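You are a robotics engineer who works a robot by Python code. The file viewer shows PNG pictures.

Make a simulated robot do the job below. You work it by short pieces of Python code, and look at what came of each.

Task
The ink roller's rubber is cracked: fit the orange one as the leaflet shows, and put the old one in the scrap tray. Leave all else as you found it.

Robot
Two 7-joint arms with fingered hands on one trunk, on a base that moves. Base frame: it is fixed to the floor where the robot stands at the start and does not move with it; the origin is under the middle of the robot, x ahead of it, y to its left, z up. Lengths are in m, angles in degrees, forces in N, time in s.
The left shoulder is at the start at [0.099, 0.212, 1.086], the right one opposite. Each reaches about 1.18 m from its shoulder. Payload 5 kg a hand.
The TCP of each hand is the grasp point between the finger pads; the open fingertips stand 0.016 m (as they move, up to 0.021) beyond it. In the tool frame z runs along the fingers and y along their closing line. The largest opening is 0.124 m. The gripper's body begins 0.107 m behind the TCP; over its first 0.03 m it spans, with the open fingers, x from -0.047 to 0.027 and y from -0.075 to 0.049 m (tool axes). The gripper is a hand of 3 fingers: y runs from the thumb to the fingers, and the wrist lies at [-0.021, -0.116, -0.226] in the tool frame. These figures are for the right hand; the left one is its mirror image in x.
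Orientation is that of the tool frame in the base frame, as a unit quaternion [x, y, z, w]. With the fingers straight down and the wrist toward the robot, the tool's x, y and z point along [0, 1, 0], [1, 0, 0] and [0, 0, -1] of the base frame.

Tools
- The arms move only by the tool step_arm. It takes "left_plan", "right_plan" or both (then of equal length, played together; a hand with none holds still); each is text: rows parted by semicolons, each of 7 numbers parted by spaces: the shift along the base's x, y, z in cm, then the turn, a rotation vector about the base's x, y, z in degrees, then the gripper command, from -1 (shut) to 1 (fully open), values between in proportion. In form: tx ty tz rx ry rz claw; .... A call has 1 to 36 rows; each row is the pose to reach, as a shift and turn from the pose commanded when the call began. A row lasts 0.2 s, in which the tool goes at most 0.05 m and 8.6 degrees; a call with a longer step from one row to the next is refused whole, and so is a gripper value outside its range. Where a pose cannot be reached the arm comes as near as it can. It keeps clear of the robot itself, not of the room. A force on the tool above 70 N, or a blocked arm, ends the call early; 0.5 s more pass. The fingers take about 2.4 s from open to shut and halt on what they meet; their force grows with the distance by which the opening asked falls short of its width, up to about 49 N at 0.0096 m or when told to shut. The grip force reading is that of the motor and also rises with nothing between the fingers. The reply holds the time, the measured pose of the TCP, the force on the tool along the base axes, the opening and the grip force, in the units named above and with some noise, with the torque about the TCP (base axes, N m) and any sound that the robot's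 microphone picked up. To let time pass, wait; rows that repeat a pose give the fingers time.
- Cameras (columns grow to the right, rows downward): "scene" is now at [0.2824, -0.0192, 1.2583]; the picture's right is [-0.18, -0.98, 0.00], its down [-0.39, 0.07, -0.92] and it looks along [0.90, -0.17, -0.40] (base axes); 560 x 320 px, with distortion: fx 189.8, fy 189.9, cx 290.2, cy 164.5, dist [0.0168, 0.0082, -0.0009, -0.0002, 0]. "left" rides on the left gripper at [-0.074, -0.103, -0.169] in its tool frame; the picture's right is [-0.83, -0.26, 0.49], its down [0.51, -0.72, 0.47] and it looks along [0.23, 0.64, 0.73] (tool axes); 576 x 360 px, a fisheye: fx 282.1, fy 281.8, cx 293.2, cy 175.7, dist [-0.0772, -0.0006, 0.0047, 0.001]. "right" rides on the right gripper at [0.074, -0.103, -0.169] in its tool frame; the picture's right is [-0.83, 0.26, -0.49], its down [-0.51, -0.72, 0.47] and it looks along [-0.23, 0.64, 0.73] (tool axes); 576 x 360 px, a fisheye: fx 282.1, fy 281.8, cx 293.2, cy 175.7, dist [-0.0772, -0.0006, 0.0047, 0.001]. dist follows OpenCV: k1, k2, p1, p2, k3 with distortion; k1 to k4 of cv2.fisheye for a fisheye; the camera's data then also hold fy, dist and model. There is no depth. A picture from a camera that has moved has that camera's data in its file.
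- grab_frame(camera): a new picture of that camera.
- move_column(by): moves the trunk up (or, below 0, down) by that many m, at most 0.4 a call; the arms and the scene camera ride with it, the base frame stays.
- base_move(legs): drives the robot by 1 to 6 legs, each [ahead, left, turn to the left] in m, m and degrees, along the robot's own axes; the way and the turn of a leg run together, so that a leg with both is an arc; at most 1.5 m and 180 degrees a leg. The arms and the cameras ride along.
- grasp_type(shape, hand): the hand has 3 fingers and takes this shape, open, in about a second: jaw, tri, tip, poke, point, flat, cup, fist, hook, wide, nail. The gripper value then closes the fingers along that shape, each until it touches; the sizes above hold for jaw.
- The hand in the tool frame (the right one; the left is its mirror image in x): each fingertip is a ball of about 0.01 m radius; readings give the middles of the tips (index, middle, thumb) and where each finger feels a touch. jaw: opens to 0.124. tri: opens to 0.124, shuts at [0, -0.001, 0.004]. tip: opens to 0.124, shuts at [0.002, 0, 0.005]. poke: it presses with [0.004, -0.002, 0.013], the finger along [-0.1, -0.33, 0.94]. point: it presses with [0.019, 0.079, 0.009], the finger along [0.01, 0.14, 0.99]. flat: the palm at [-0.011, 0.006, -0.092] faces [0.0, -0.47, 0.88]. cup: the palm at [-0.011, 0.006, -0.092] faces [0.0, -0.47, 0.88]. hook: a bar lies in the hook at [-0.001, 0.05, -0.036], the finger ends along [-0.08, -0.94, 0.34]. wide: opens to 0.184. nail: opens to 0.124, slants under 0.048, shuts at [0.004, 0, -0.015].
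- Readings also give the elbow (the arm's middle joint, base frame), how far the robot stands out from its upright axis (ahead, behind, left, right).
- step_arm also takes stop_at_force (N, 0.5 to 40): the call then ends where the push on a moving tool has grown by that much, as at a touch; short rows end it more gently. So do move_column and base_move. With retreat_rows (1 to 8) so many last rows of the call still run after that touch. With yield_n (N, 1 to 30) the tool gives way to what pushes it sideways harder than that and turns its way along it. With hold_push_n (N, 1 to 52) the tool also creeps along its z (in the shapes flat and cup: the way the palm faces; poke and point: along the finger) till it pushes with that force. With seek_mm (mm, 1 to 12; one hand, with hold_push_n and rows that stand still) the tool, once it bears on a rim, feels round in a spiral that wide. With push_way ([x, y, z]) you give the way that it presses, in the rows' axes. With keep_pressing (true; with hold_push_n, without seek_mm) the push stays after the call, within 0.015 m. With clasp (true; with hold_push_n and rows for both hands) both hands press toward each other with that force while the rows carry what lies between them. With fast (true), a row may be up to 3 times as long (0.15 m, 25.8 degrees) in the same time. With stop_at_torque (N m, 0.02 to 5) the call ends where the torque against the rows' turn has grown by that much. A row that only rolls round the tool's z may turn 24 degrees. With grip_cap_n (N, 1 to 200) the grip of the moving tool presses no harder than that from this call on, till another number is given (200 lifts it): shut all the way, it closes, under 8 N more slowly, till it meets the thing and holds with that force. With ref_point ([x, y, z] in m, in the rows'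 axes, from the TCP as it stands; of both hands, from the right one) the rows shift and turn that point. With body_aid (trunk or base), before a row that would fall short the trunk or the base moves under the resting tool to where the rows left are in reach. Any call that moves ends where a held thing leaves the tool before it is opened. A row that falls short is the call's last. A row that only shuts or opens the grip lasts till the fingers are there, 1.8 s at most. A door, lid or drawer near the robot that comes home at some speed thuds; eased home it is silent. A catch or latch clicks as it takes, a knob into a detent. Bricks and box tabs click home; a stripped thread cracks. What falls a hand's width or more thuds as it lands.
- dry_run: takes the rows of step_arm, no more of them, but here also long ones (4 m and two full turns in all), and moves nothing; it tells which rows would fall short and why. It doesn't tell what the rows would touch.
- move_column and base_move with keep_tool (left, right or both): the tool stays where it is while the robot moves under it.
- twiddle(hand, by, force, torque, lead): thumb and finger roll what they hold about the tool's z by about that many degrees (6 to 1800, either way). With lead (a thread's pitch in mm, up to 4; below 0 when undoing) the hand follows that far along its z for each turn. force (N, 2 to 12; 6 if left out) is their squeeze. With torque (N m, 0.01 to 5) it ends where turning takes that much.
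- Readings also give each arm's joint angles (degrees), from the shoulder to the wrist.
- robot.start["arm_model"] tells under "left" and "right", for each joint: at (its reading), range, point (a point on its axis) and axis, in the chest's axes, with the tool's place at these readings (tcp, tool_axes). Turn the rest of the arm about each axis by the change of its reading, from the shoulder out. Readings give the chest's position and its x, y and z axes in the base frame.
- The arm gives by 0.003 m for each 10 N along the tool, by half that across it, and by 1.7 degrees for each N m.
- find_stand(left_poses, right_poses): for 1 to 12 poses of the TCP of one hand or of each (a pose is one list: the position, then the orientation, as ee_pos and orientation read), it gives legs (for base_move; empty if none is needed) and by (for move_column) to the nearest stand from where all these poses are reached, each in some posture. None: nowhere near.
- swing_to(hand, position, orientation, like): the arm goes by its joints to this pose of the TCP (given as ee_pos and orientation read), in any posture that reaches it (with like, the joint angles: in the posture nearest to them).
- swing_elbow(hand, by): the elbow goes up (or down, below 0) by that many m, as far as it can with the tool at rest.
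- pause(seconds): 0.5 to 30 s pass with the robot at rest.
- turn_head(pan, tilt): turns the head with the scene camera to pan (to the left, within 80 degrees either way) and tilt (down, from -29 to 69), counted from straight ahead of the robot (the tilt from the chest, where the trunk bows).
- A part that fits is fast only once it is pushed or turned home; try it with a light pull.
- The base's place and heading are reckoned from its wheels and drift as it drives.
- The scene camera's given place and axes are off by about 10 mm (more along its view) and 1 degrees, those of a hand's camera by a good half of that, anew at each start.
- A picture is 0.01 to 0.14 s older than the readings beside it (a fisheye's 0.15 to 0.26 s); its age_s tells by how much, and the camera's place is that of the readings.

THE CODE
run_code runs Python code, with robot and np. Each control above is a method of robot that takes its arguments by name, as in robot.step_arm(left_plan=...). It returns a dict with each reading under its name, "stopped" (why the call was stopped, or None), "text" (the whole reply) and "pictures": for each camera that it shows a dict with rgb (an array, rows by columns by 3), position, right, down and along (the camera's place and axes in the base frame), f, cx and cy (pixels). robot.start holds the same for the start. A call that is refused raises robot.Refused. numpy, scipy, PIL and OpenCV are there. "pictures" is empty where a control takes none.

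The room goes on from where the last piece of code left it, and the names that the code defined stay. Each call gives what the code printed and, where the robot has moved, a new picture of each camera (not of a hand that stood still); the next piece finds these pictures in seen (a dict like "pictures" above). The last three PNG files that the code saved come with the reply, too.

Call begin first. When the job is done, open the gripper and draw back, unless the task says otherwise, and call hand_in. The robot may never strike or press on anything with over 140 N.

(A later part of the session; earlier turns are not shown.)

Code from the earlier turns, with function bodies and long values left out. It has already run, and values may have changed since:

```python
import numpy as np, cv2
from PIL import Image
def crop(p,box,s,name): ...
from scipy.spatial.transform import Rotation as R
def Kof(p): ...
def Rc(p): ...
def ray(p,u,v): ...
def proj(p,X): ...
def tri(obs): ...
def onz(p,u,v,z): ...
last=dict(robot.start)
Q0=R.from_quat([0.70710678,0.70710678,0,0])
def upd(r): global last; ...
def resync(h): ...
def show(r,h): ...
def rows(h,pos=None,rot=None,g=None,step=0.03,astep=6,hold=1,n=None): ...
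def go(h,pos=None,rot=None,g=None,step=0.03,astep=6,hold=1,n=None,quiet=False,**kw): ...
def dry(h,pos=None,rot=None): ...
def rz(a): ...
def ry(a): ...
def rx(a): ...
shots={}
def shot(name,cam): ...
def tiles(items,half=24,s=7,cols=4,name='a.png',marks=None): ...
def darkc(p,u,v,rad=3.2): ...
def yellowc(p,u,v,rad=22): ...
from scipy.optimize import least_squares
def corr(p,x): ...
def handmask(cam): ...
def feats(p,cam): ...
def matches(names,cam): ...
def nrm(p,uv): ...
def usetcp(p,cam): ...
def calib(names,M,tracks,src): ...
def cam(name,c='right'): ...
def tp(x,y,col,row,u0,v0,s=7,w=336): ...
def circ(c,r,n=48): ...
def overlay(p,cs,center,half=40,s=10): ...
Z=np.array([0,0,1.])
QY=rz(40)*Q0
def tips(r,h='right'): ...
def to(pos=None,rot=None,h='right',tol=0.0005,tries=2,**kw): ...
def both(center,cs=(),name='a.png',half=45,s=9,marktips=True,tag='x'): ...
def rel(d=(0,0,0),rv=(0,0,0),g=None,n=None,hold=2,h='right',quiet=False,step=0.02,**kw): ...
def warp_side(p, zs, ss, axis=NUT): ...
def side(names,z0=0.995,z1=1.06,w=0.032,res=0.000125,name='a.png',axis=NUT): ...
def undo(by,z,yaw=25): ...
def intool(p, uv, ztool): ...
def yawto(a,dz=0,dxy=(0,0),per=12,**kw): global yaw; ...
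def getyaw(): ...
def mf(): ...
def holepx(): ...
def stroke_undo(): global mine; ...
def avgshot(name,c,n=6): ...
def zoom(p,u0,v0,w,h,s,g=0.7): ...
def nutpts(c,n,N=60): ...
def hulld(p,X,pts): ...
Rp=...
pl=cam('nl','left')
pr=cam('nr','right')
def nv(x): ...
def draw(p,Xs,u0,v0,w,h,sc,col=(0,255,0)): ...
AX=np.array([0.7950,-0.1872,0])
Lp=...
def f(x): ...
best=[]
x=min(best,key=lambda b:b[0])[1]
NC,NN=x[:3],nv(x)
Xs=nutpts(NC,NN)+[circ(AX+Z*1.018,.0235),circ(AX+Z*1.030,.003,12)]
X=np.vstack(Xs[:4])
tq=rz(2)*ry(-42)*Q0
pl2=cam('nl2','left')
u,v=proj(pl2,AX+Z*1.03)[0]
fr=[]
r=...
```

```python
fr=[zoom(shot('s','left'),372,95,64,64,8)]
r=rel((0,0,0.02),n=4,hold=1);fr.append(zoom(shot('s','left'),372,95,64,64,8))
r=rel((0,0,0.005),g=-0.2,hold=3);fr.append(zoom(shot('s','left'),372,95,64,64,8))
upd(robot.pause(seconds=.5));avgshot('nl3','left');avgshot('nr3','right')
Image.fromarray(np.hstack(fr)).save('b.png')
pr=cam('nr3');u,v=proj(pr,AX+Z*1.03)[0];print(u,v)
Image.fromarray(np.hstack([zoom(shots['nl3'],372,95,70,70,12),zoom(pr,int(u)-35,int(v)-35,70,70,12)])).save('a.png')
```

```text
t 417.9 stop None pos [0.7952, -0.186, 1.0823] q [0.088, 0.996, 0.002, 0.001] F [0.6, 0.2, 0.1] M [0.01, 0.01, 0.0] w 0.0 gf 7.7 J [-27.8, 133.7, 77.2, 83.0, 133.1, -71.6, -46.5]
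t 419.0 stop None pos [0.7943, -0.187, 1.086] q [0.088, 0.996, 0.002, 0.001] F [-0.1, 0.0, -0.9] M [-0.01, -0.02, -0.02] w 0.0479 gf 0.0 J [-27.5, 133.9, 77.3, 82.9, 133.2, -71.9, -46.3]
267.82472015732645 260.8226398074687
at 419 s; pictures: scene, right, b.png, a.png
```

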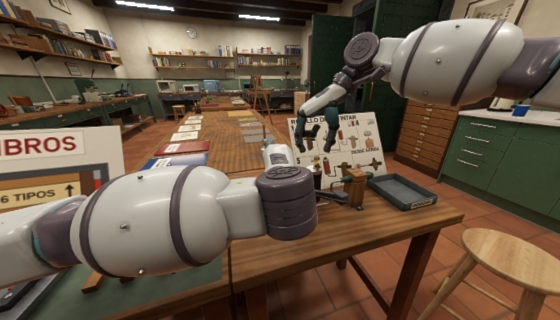

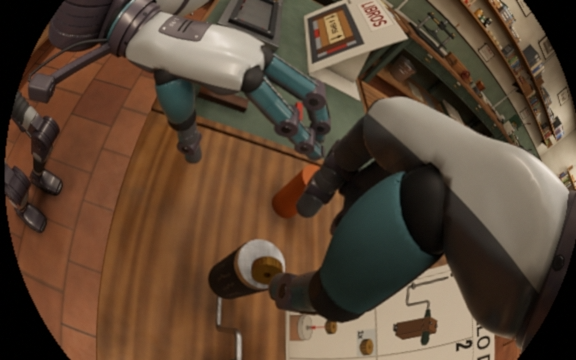

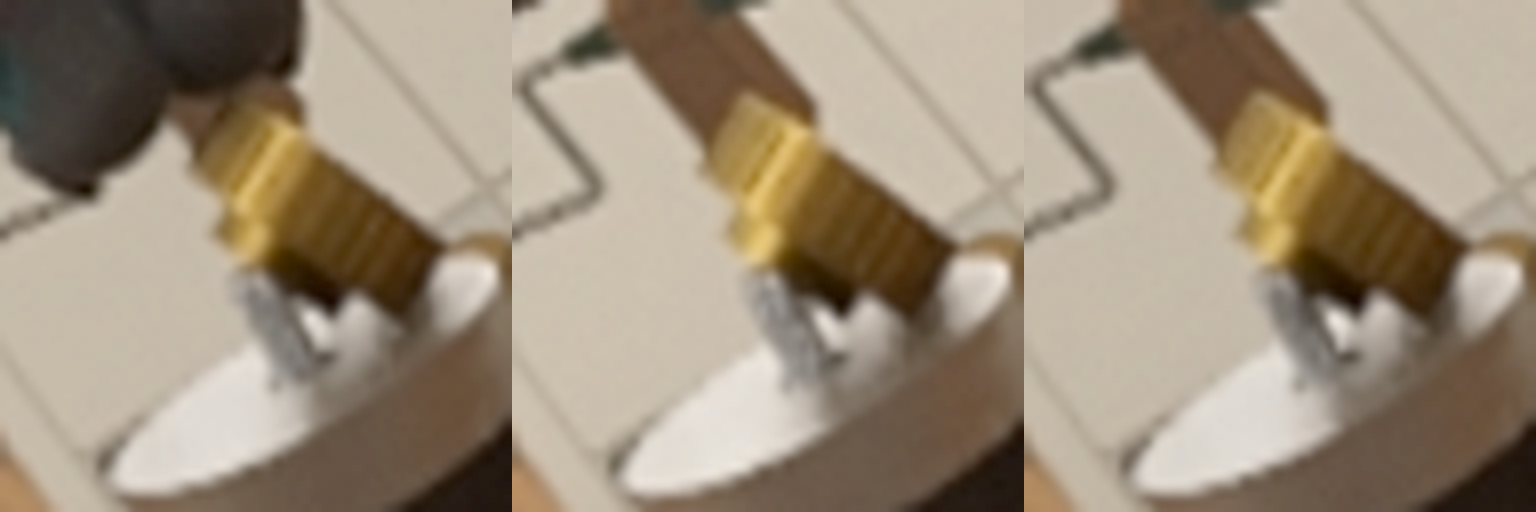

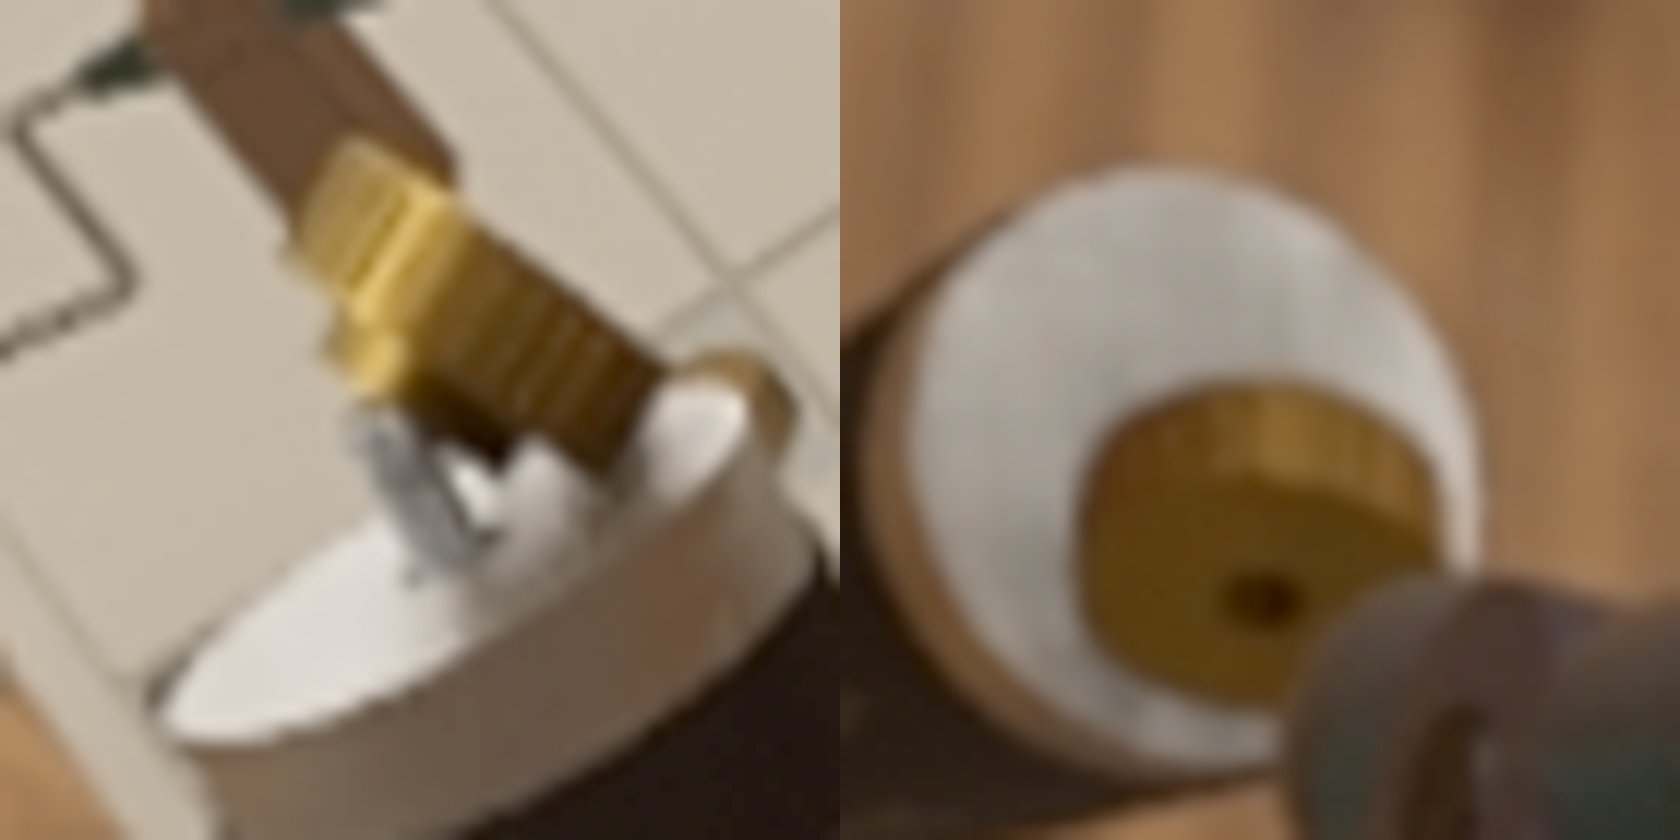

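```python
pl=cam('nl3','left');pr=cam('nr3')
Lp=[(x/12-.5+372,y/12-.5+95) for x,y in[(355,135),(460,205),(560,285),(668,365),(640,420),(600,475),(285,255),(320,190)]]
cv=lambda x,y:((x-840)/12-.5+232,y/12-.5+225)
Rp=[cv(*a) for a in[(1078,520),(1085,620),(1130,672),(1200,702),(1260,710),(1100,435),(1170,395),(1270,378),(1370,400),(1430,460),(1442,550)]]
Wp=[cv(*a) for a in[(912,400),(950,270),(1050,190),(1170,168),(1330,230),(1450,380),(1482,500),(960,620),(1080,725),(1200,760)]]
H=np.array(cv(1262,600))
def f(x):
    X=np.vstack(nutpts(x[:3],nv(x))[:2]);o=x[5:7]
    return np.r_[hulld(pl,X,Lp),hulld(pr,X,np.array(Rp)+o),hulld(pr,circ(AX+Z*1.0185,.0238),np.array(Wp)+o),2*(proj(pr,x[:3])[0]-H-o)]
s=least_squares(f,[0.791,-0.203,1.035,1.17,np.radians(-107),0,0],x_scale=[.001]*3+[.05]*2+[1,1],jac=lambda x:np.array([(f(x+d)-f(x-d))/(2*d.sum()) for d in np.diag([2e-4]*3+[.01]*2+[.2,.2])]).T)
x=s.x;print(s.cost,x[:3],np.degrees(x[3:5]),x[5:]);NC,NN=x[:3],nv(x)
Xs=nutpts(NC,NN)+[circ(AX+Z*1.0185,.0238),circ(AX+Z*1.030,.003,12)]
Image.fromarray(np.hstack([draw(pl,Xs,372,95,70,70,12),draw(pr,Xs,232,225,70,70,12)])).save('a.png')
X=np.vstack(Xs[:4]);print('lowest',X[X[:,2].argmin()])
zt=-NN;yt=np.cross(Z,NN);yt/=np.linalg.norm(yt);xt=np.cross(yt,zt);print(xt,yt,zt)
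QN=R.from_matrix(np.c_[xt,yt,zt]);resync('right')
dry('right',NC+NN*0.05+Z*0.02,QN);dry('right',NC,QN)
```

```text
3.7901828783949476 [ 0.795  -0.2017  1.0332] [ 63.4213 -99.1387] [0.7453 0.8263]
lowest [ 0.7955 -0.1986  1.0171]
[0.0711 0.4417 0.8943] [ 0.9873 -0.1588  0.    ] [ 0.142   0.883  -0.4474]
every row is in reach
right fingertips at the last pose, as now bent (base frame): [[0.824, -0.246, 1.075], [0.776, -0.3, 1.091], [0.754, -0.236, 1.075]]
every row is in reach
right fingertips at the last pose, as now bent (base frame): [[0.832, -0.202, 1.033], [0.783, -0.256, 1.049], [0.761, -0.191, 1.033]]
at 419 s; pictures: scene, a.png
```

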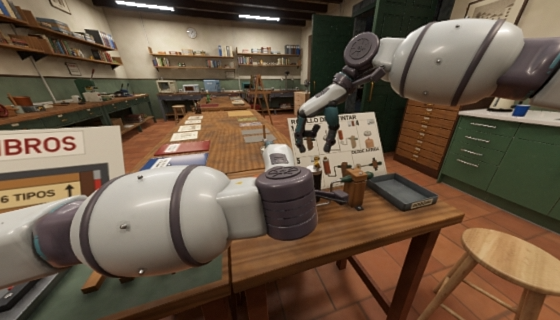

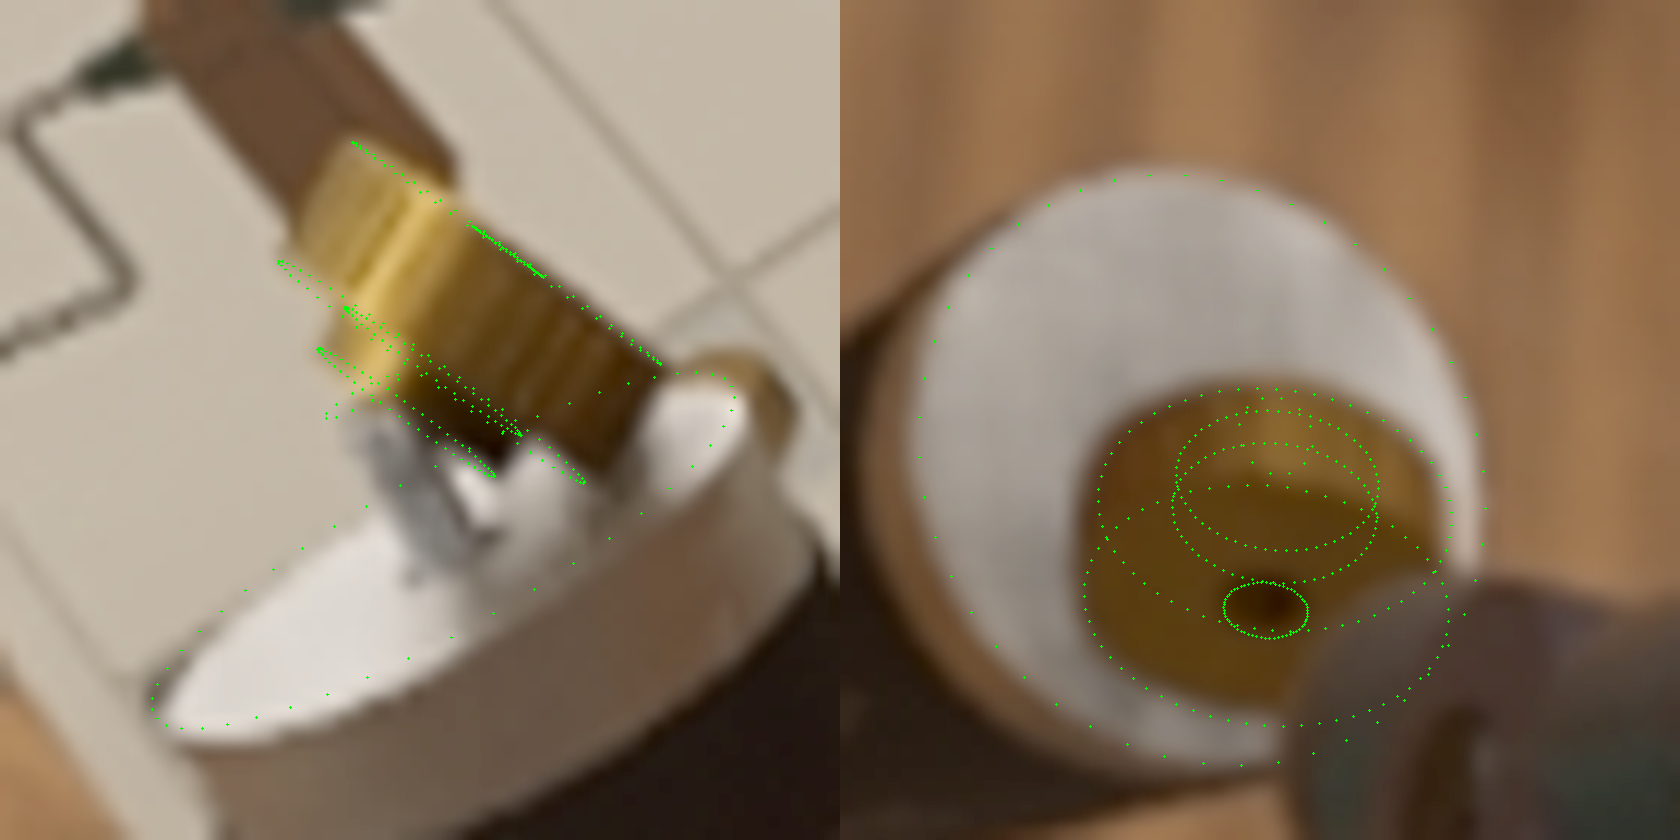

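```python
resync('right');r=go('right',NC+NN*0.04+Z*0.045,QN,astep=6,hold=2);print(r['right_elbow'])
resync('right');r=go('right',NC+NN*0.025+Z*0.002,QN,step=0.01,hold=4,stop_at_force=3)
upd(robot.pause(seconds=.5));avgshot('nl4','left',3);avgshot('nr4','right',3)
T=[t[None] for t in tips(last)]
Image.fromarray(np.hstack([draw(cam('nl4','left'),Xs+T,372,75,100,90,9),draw(cam('nr4'),Xs+T,240,200,100,90,9)])).save('a.png')
```

```text
t 423.6 stop None pos [0.7916, -0.2344, 1.0995] q [0.646, 0.551, 0.402, -0.342] F [-0.2, 0.3, -1.3] M [-0.02, -0.02, 0.0] w 0.0479 gf 0.0 J [-10.2, 111.4, 48.8, 109.3, 123.6, -17.2, 52.3]
[0.2588, -0.6474, 1.2069]
t 426.7 stop None pos [0.7913, -0.2266, 1.0437] q [0.648, 0.554, 0.399, -0.338] F [0.2, -0.2, 0.4] M [0.03, 0.01, -0.02] w 0.0479 gf 0.1 J [-13.7, 112.0, 46.5, 110.8, 121.4, -11.8, 51.6]
at 427 s; pictures: scene, right, a.png
```

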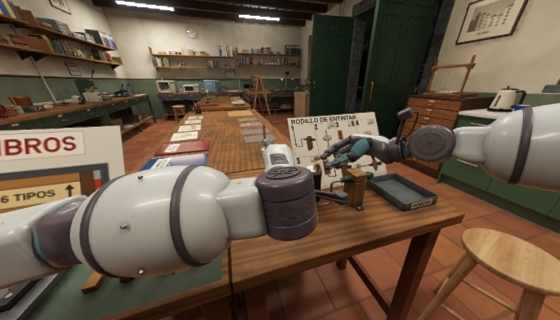

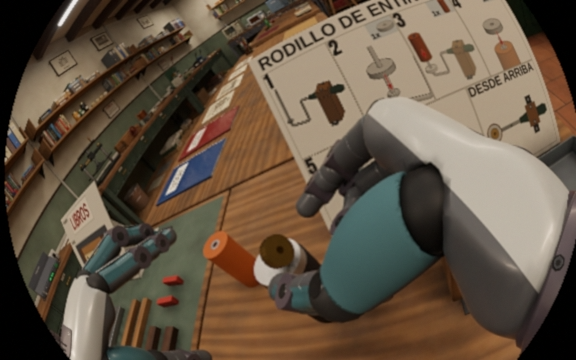

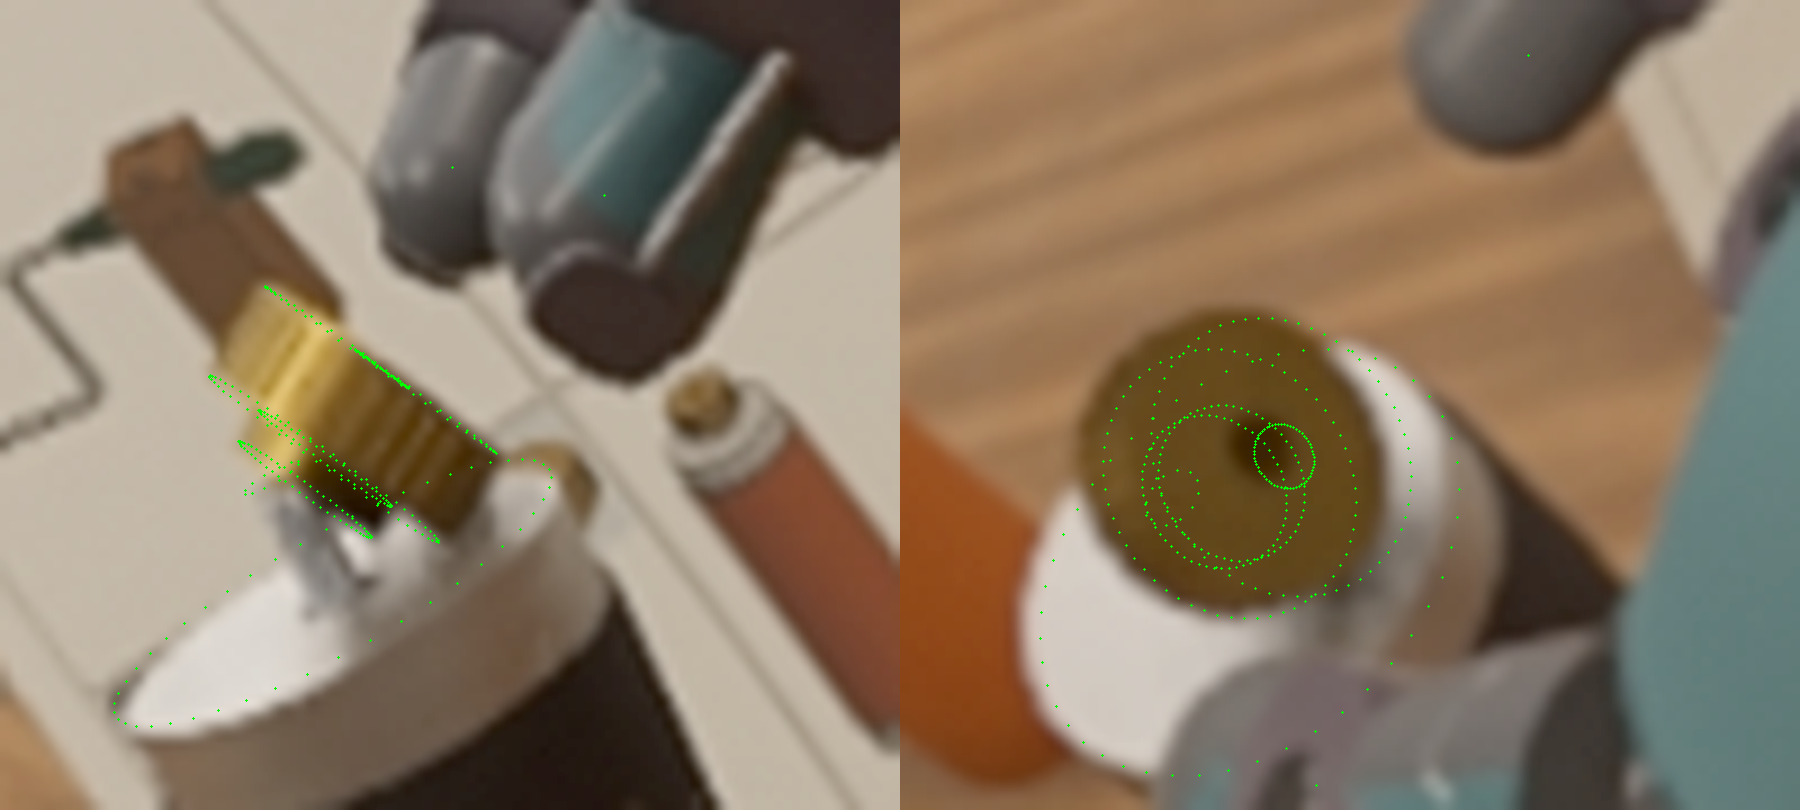

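```python
p=shots['nr4'];uv=darkc(p,279.5,249.2,4.5);print(uv)
Rt=R.from_quat(last['right_orientation']);zt_=Rt.inv().apply(NC-np.array(last['right_ee_pos']));print(zt_)
t=intool(p,uv,zt_[2]);print(t)
d=Rt.apply(t-np.array([0.0005,-0.001,0.012]));print(d)
r=rel(d,n=5,hold=3,stop_at_force=2.5)
upd(robot.pause(seconds=.5));avgshot('nl4','left',3);p=avgshot('nr4','right',3)
uv=darkc(p,290,246,7);uv=darkc(p,*uv,4.5);Rt=R.from_quat(last['right_orientation']);zt_=Rt.inv().apply(NC-np.array(last['right_ee_pos']));print(uv,zt_,intool(p,uv,zt_[2]))
T=[t[None] for t in tips(last)]
Image.fromarray(np.hstack([draw(cam('nl4','left'),Xs+T,372,75,100,90,9),draw(cam('nr4'),T,240,200,100,90,9)])).save('a.png')
```

```text
(np.float64(279.4773053033922), np.float64(249.19159101767798))
[ 0.002  -0.0004  0.0272]
[0.003  0.0005 0.0272]
[ 0.0038  0.0143 -0.0047]
t 429.0 stop None pos [0.7932, -0.2124, 1.041] q [0.648, 0.553, 0.4, -0.338] F [-0.2, 0.0, -0.7] M [-0.01, 0.01, -0.01] w 0.0479 gf 0.1 J [-12.7, 114.1, 44.2, 111.2, 120.2, -9.4, 54.0]
(np.float64(291.5214872042492), np.float64(246.54901014002897)) [-0.0021  0.      0.0132] [-0.0002  0.0003  0.0132]
at 430 s; pictures: scene, right, a.png
```

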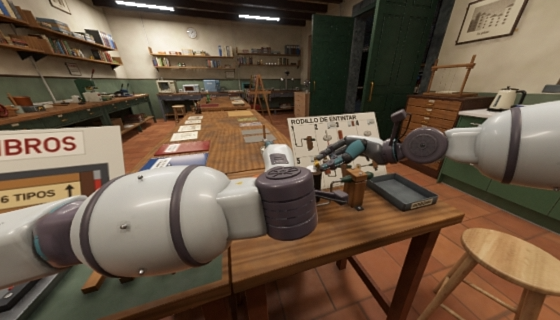

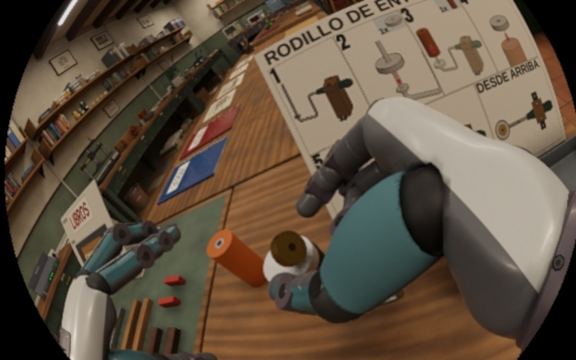

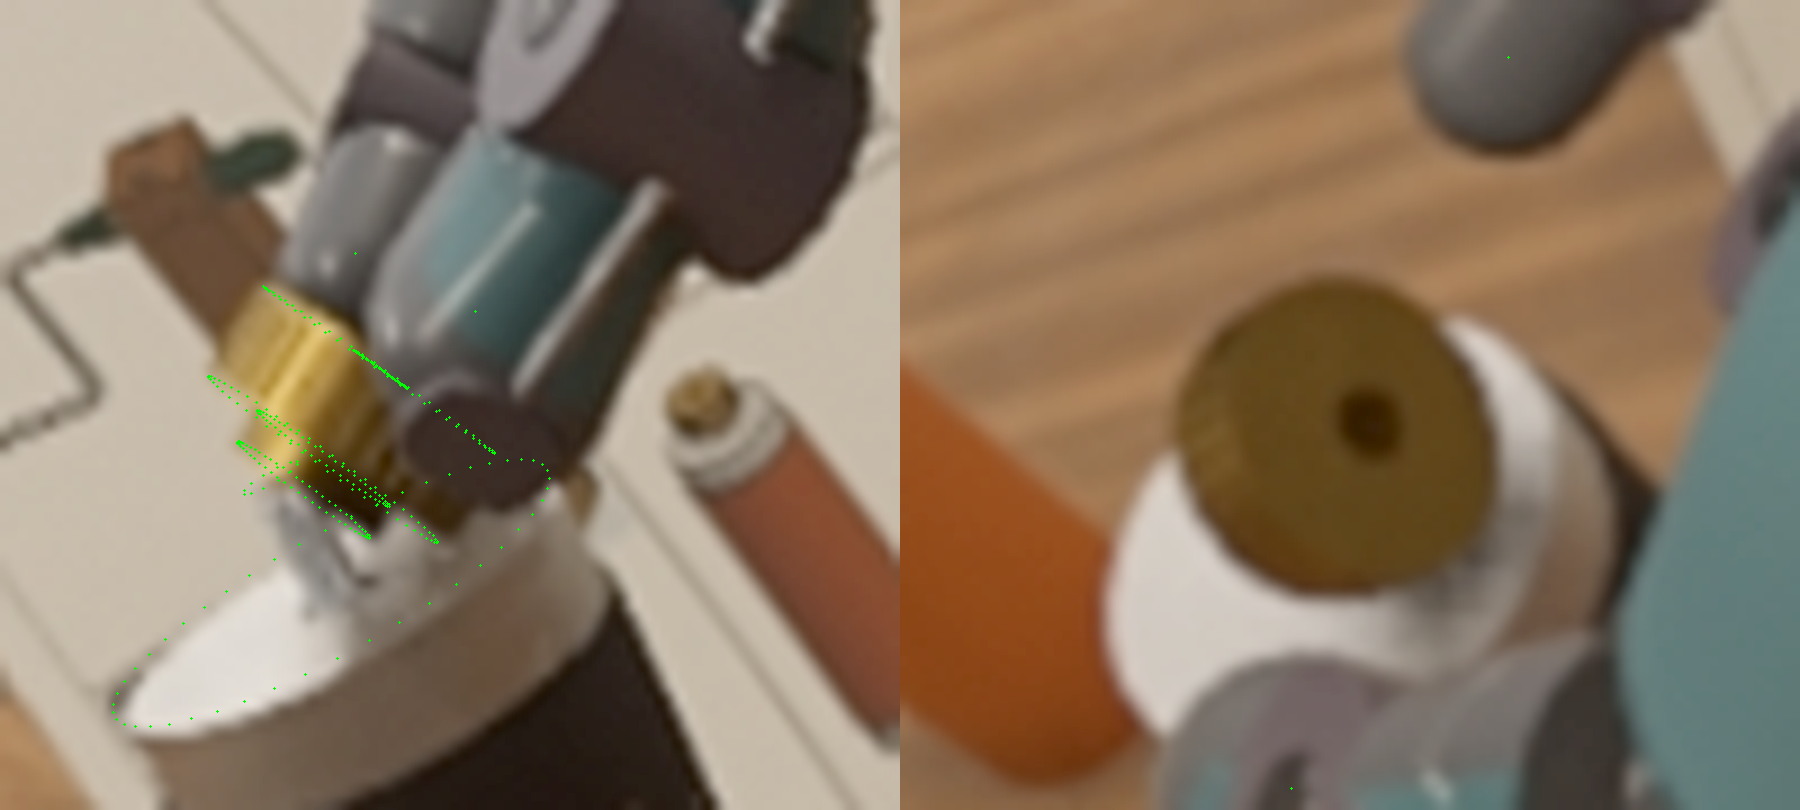

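```python
d=Rt.apply(np.array([-0.0005,0.0008,0.0131]))
r=rel(d,n=6,hold=3,stop_at_force=2.5)
r=rel(g=-0.42,hold=2)
upd(robot.pause(seconds=.5));avgshot('nl4','left',3);p=avgshot('nr4','right',3)
uv=darkc(p,299,243,7);uv=darkc(p,*uv,4.5);Rt=R.from_quat(last['right_orientation']);zt_=Rt.inv().apply(NC-np.array(last['right_ee_pos']));print(uv,zt_,intool(p,uv,-0.0005),last.get('right_touch'),last['right_mean force'])
T=[t[None] for t in tips(last)]
Image.fromarray(np.hstack([draw(cam('nl4','left'),Xs+T,372,75,100,90,9),draw(cam('nr4'),T,240,200,100,90,9)])).save('a.png')
```

```text
t 431.5 stop None pos [0.7965, -0.2006, 1.0336] q [0.648, 0.553, 0.4, -0.339] F [0.6, -0.4, -0.4] M [0.02, 0.0, 0.02] w 0.0479 gf 0.1 J [-12.5, 116.2, 42.5, 111.3, 119.5, -6.9, 55.6]
t 432.7 stop None pos [0.7965, -0.2006, 1.0336] q [0.648, 0.554, 0.399, -0.339] F [0.0, -0.3, -0.9] M [0.01, 0.03, 0.01] w 0.0368 gf 0.0 J [-12.5, 116.2, 42.5, 111.3, 119.5, -6.9, 55.6]
(np.float64(299.9397832195905), np.float64(242.8133279807306)) [-0.001  -0.0013 -0.001 ] [ 0.0003 -0.0012 -0.0005] None [0.08, -0.09, -0.04]
at 433 s; pictures: scene, right, a.png
```

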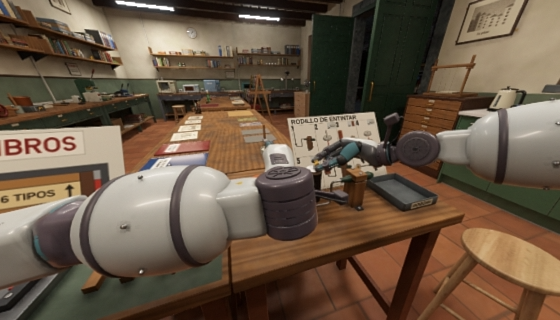

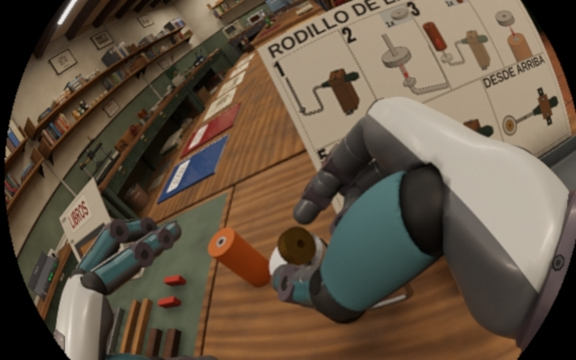

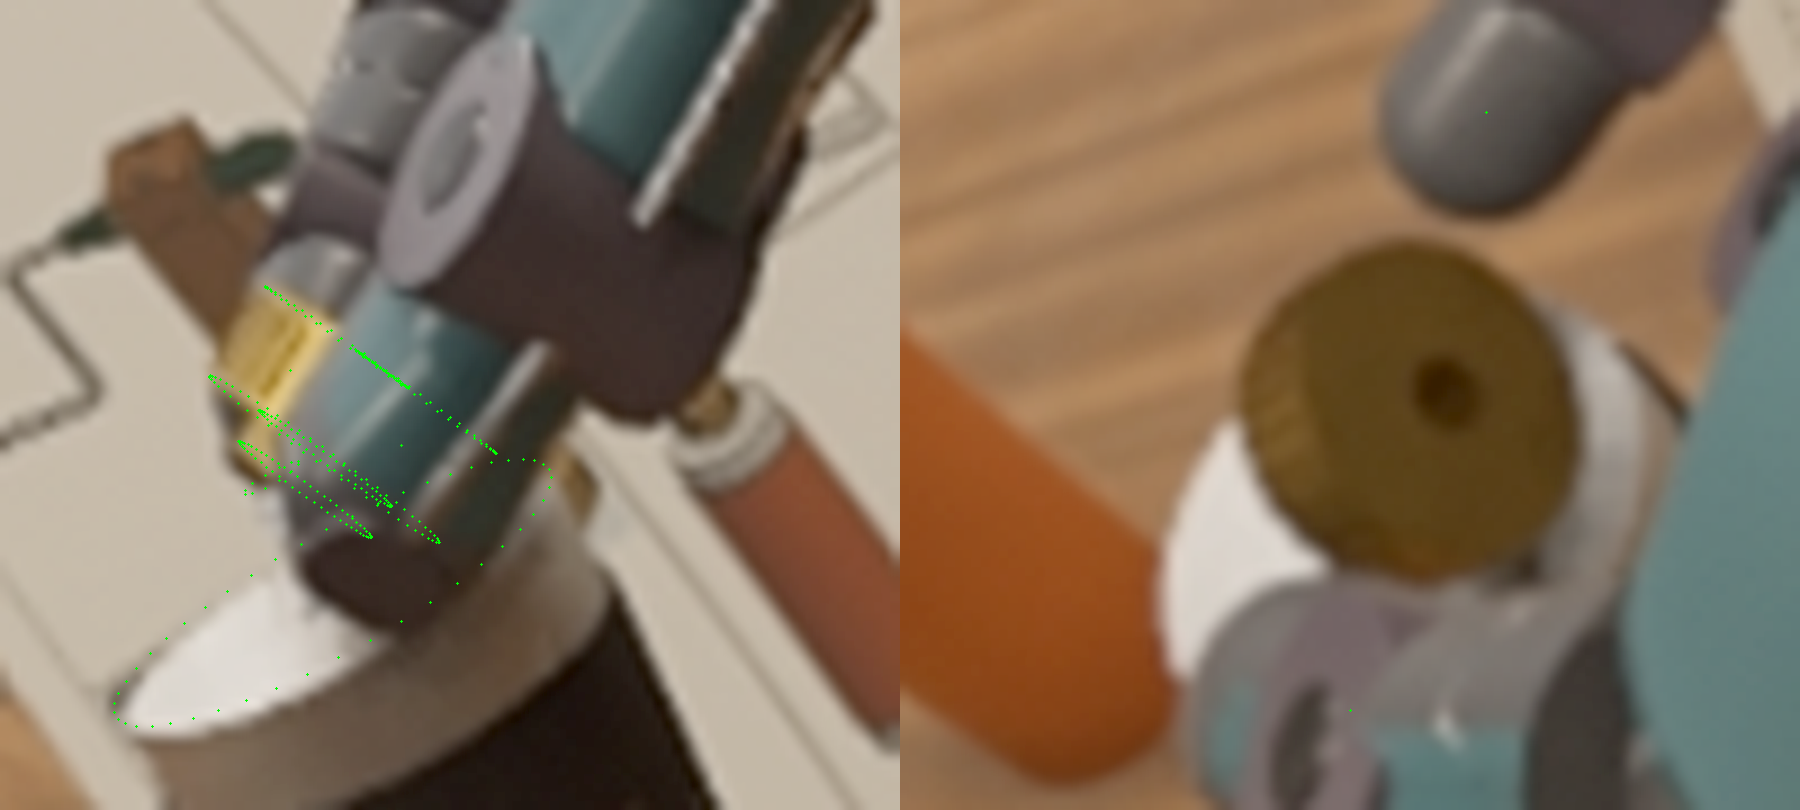

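```python
r=rel(g=-1,hold=8,grip_cap_n=6);print(r.get('right_touch'),r['right_fingertips'],r['right_mean force'])
upd(robot.pause(seconds=.5));avgshot('nl4','left',3);p=avgshot('nr4','right',3)
uv=darkc(p,299,243,7);uv=darkc(p,*uv,4.5);print(uv,last.get('right_touch'),last['right_mean force'],last['right_gripper_width'],last['right_grasp_force'])
Image.fromarray(np.hstack([draw(cam('nl4','left'),Xs,372,75,100,90,9),draw(cam('nr4'),[],240,200,100,90,9)])).save('a.png')
```

```text
t 436.1 stop None pos [0.7964, -0.2006, 1.0336] q [0.648, 0.553, 0.399, -0.339] F [-0.5, -0.2, 0.7] M [-0.02, -0.02, 0.0] w 0.0222 gf 6.2 J [-12.5, 116.2, 42.5, 111.3, 119.6, -6.9, 55.6]
[[0.0022, 0.0099, 0.0037], None, [0.0008, -0.0163, 0.0052]] [[0.0018, 0.0167, 0.0048], [-0.0132, -0.0033, -0.0706], [-0.0003, -0.0244, 0.0024]] [-0.11, -0.09, 0.22]
(np.float64(300.50393336418324), np.float64(242.43961129106896)) [[0.0028, 0.0102, 0.0044], None, [-0.0003, -0.0158, 0.0053]] [-0.48, 0.33, 0.48] 0.0222 6.6
at 437 s; pictures: scene, right, a.png
```

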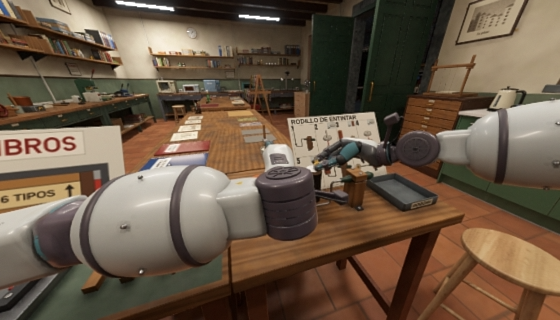

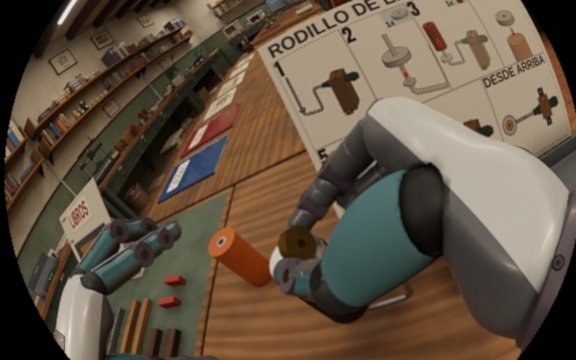

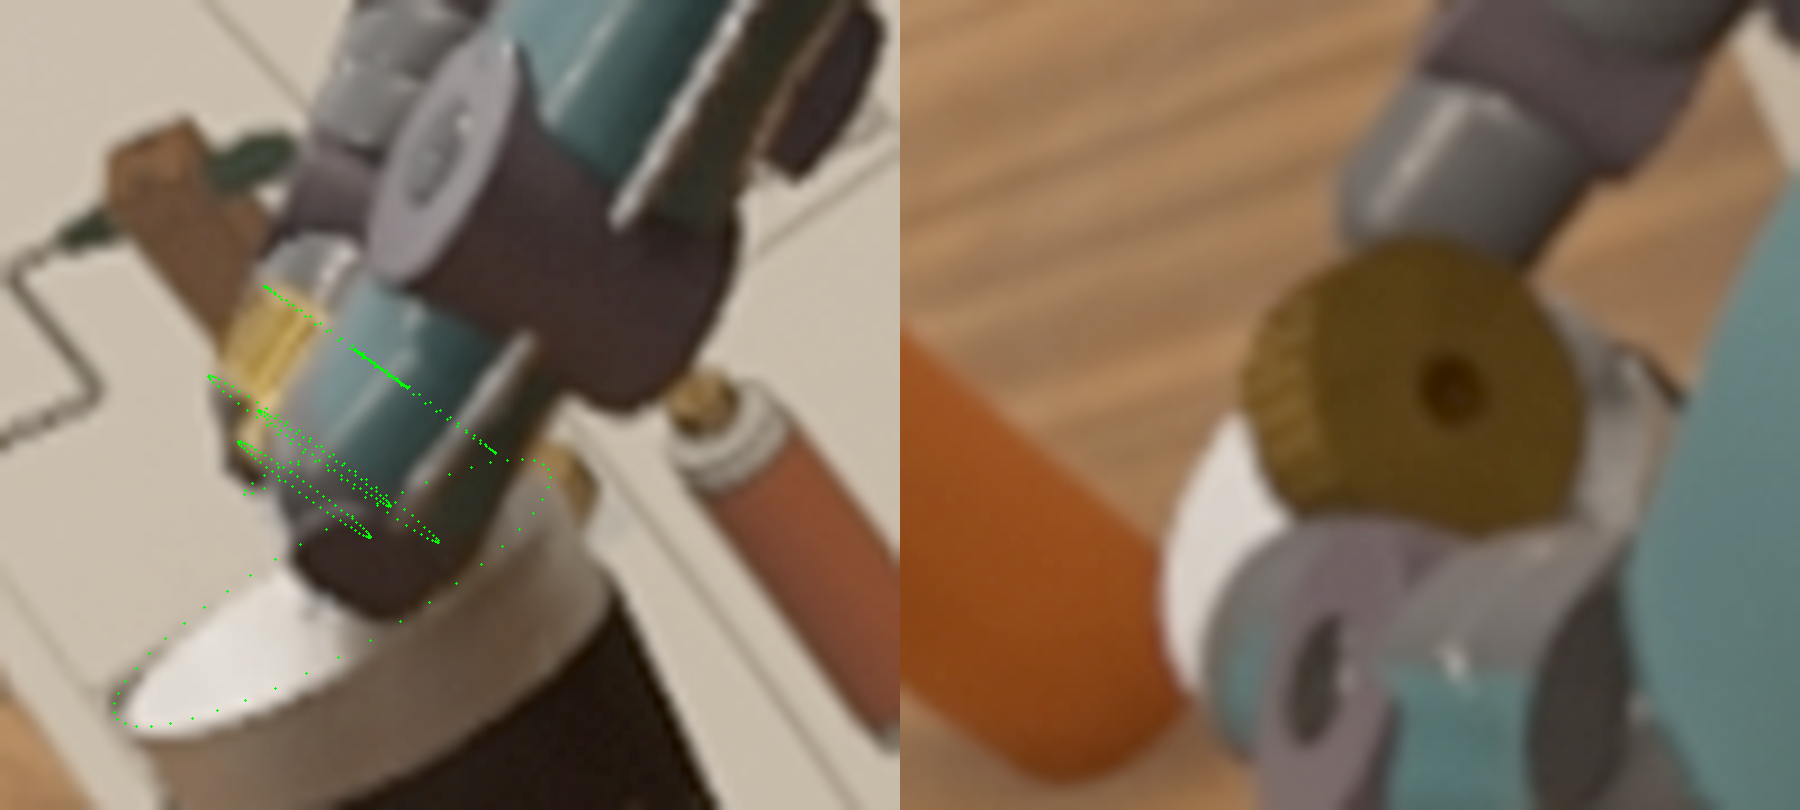

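```python
r=rel(NN*0.004+Z*0.002,n=4,hold=3,grip_cap_n=8);print(r.get('right_touch'),holepx())
r=rel(Z*0.012+NN*0.002,n=5,hold=3);print(r.get('right_touch'),holepx())
upd(robot.pause(seconds=1.5));avgshot('nl4','left',3);p=avgshot('nr4','right',3);print(holepx(),last['right_gripper_width'])
Image.fromarray(np.hstack([draw(cam('nl4','left'),[],362,65,100,90,9),draw(cam('nr4'),[],240,200,100,90,9)])).save('a.png')
```

```text
t 438.0 stop None pos [0.796, -0.2033, 1.037] q [0.648, 0.554, 0.399, -0.338] F [0.6, -0.8, -0.1] M [0.0, 0.0, -0.01] w 0.0216 gf 8.5 J [-12.2, 115.8, 42.7, 111.3, 119.6, -7.5, 55.5]
[[0.0023, 0.011, 0.0053], None, [0.001, -0.0147, 0.0038]] [300.8 242.2]
t 439.7 stop None pos [0.796, -0.2041, 1.0514] q [0.648, 0.554, 0.399, -0.338] F [0.2, 0.1, -0.7] M [0.0, 0.0, 0.01] w 0.0216 gf 7.9 J [-11.3, 115.5, 43.3, 111.1, 120.0, -9.1, 55.7]
[[0.0024, 0.0105, 0.0047], None, [0.0007, -0.0158, 0.0039]] [300.8 242.3]
[300.8 242.3] 0.0216
at 441 s; pictures: scene, right, a.png
```

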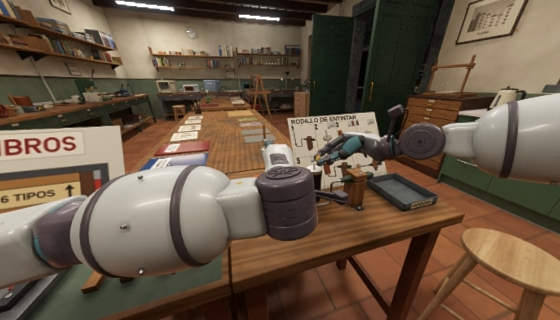

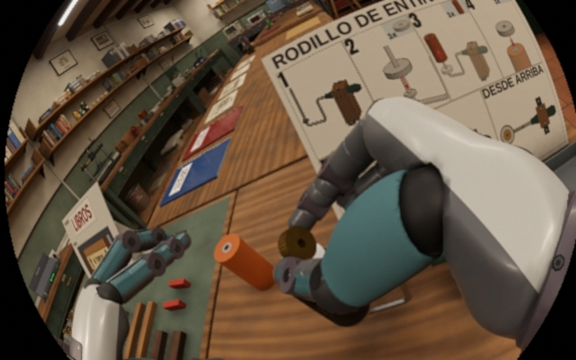

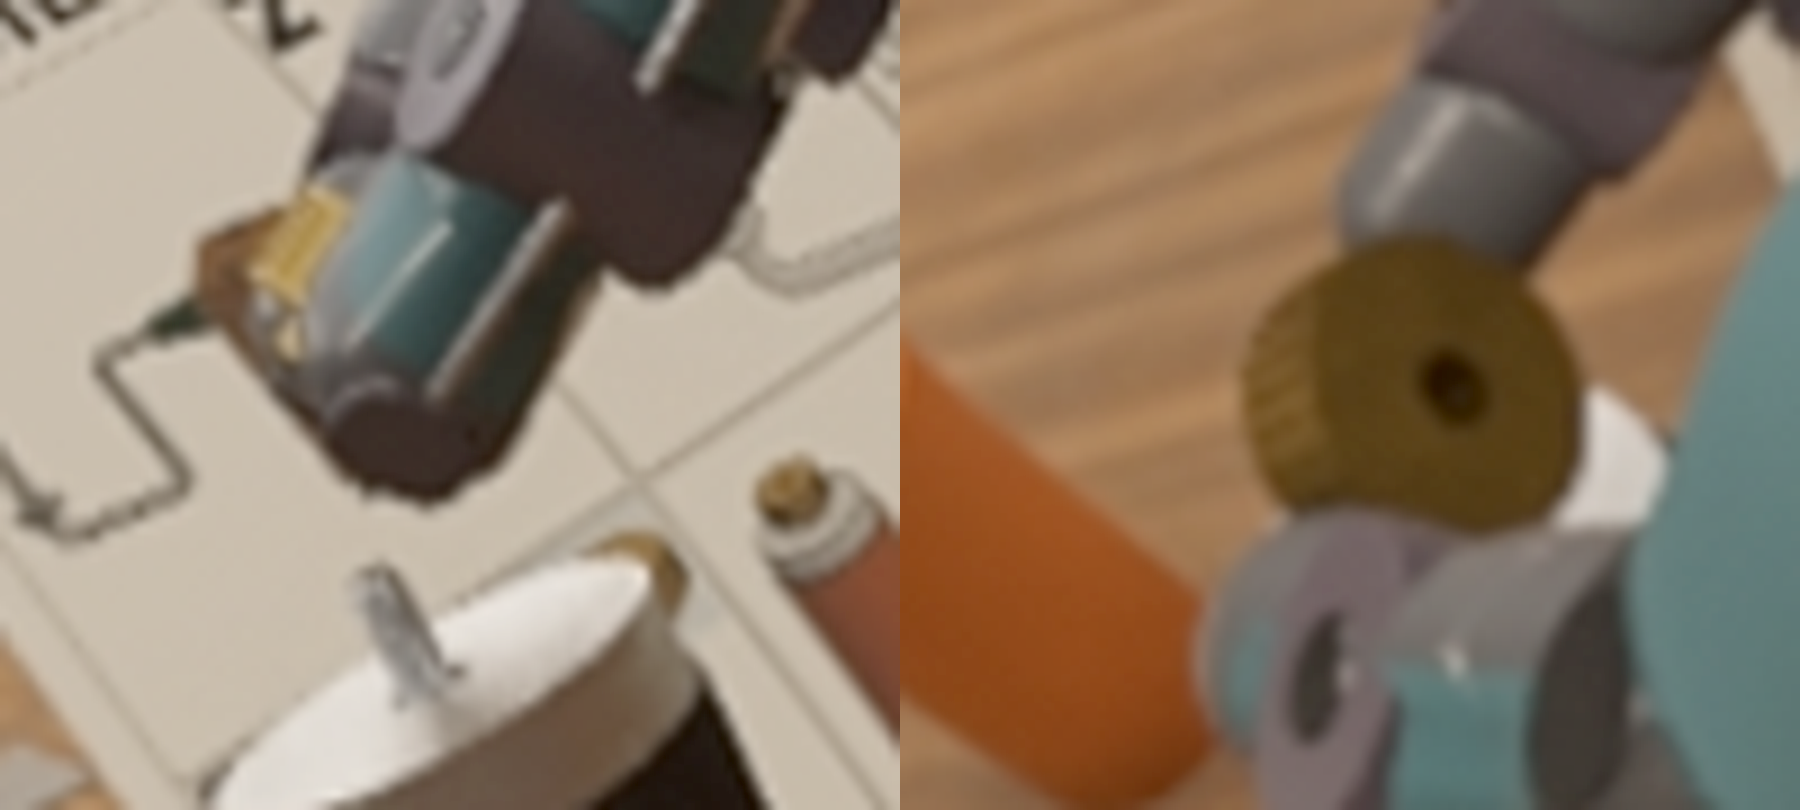

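```python
r=rel(Z*0.03,n=4,hold=0);
resync('left');r=go('left',[0.75,0.03,1.03],rz(-32)*ry(-38)*Q0,step=0.015,astep=5,hold=0);print(r['left_elbow'])
resync('right');dry('right',[0.70,-0.17,0.875],QY)
r=go('right',[0.70,-0.18,1.07],QY,step=0.01,astep=4,hold=1);print(holepx())
resync('right');r=go('right',[0.70,-0.17,0.895],QY,step=0.015,hold=3);resync('right');print(holepx(),r['right_elbow'])
shot('s','left')
```

```text
t 442.5 stop None pos [0.796, -0.2032, 1.082] q [0.648, 0.554, 0.399, -0.338] F [-0.9, 0.4, 0.1] M [-0.02, -0.02, 0.0] w 0.0216 gf 8.1 J [-8.7, 115.7, 44.0, 110.6, 120.6, -11.8, 57.0]
t 444.4 stop None pos [0.7486, 0.0289, 1.0296] q [0.825, 0.462, 0.157, 0.284] F [0.5, 0.2, 0.5] M [0.0, 0.0, -0.02] w 0.1236 gf 0.0 J [122.7, 53.7, -78.7, 127.8, 32.3, -48.2, 64.3]
[0.4075, 0.5729, 1.0727]
every row is in reach
right fingertips at the last pose, as now bent (base frame): [[0.711, -0.157, 0.868], [0.705, -0.181, 0.945], [0.681, -0.185, 0.871]]
t 449.1 stop None pos [0.6988, -0.1799, 1.0692] q [0.424, 0.906, -0.001, -0.002] F [1.1, -0.3, -0.9] M [0.03, -0.01, 0.0] w 0.0216 gf 7.5 J [-3.2, 126.0, 53.3, 113.1, 110.9, -49.9, 11.7]
[300.6 242.5]
t 452.3 stop None pos [0.7005, -0.1721, 0.8938] q [0.424, 0.906, 0.0, 0.002] F [0.5, -0.4, -0.4] M [-0.01, 0.0, 0.03] w 0.0216 gf 7.8 J [-13.9, 127.1, 44.5, 119.1, 89.9, -34.2, 24.2]
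[300.7 242.1] [0.3526, -0.5784, 1.2659]
at 452 s; pictures: scene, right, left
```

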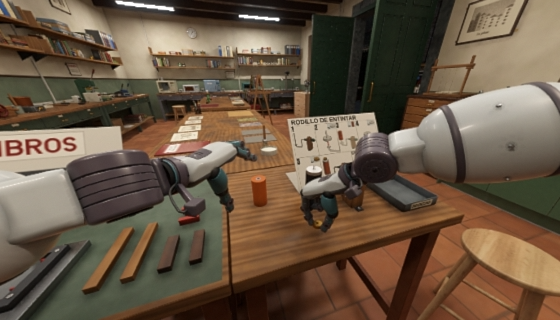

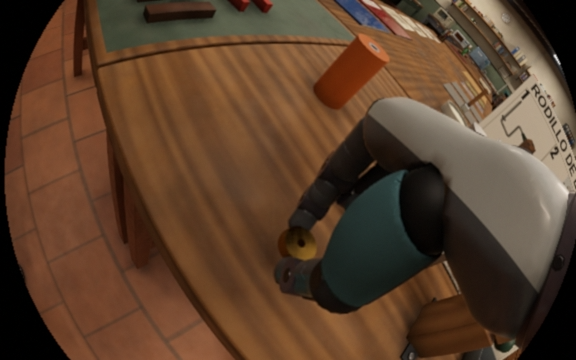

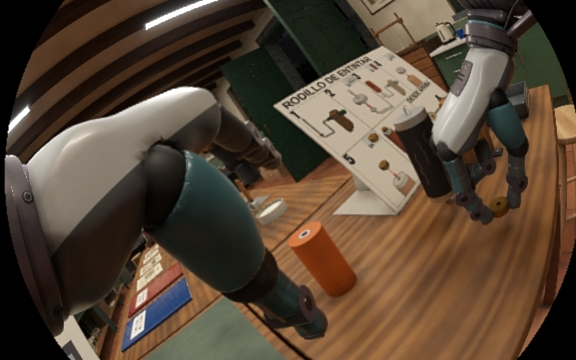

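```python
a=zoom(avgshot('s','left',3),470,180,60,60,12);b=zoom(avgshot('s','right',3),270,212,60,60,12)
r=rel((0,0,-0.015),n=5,hold=1,stop_at_force=3)
if not r['stopped']: r=rel((0,0,-0.012),n=24,hold=1,stop_at_force=2.5)
print(mf(),last.get('right_touch'),holepx())
c=zoom(avgshot('s','left',3),470,190,60,60,12)
Image.fromarray(np.hstack([a,b,c])).save('a.png')
```

```text
t 453.8 stop None pos [0.7004, -0.1693, 0.8786] q [0.424, 0.906, -0.001, 0.001] F [-0.3, -0.6, 0.5] M [0.01, -0.02, 0.0] w 0.0216 gf 8.0 J [-15.0, 127.6, 43.8, 119.2, 87.6, -32.9, 25.9]
t 456.3 stop stopped in row 10 (right hand): the force on the tool changed by as much as was asked; the commanded pose now lies on the row's line, as far along as the tool got pos [0.7009, -0.17, 0.8762] q [0.424, 0.906, 0.0, 0.002] F [-0.8, -2.1, 1.5] M [0.07, -0.02, -0.01] w 0.0181 gf 8.1 J [-15.1, 127.5, 43.7, 119.2, 87.3, -32.7, 26.0]
[-0.65 -0.53  1.81] [[0.0032, 0.0127, 0.0078], None, [0.0011, -0.0138, 0.0041]] [300.4 241.5]
at 457 s; pictures: scene, right
```

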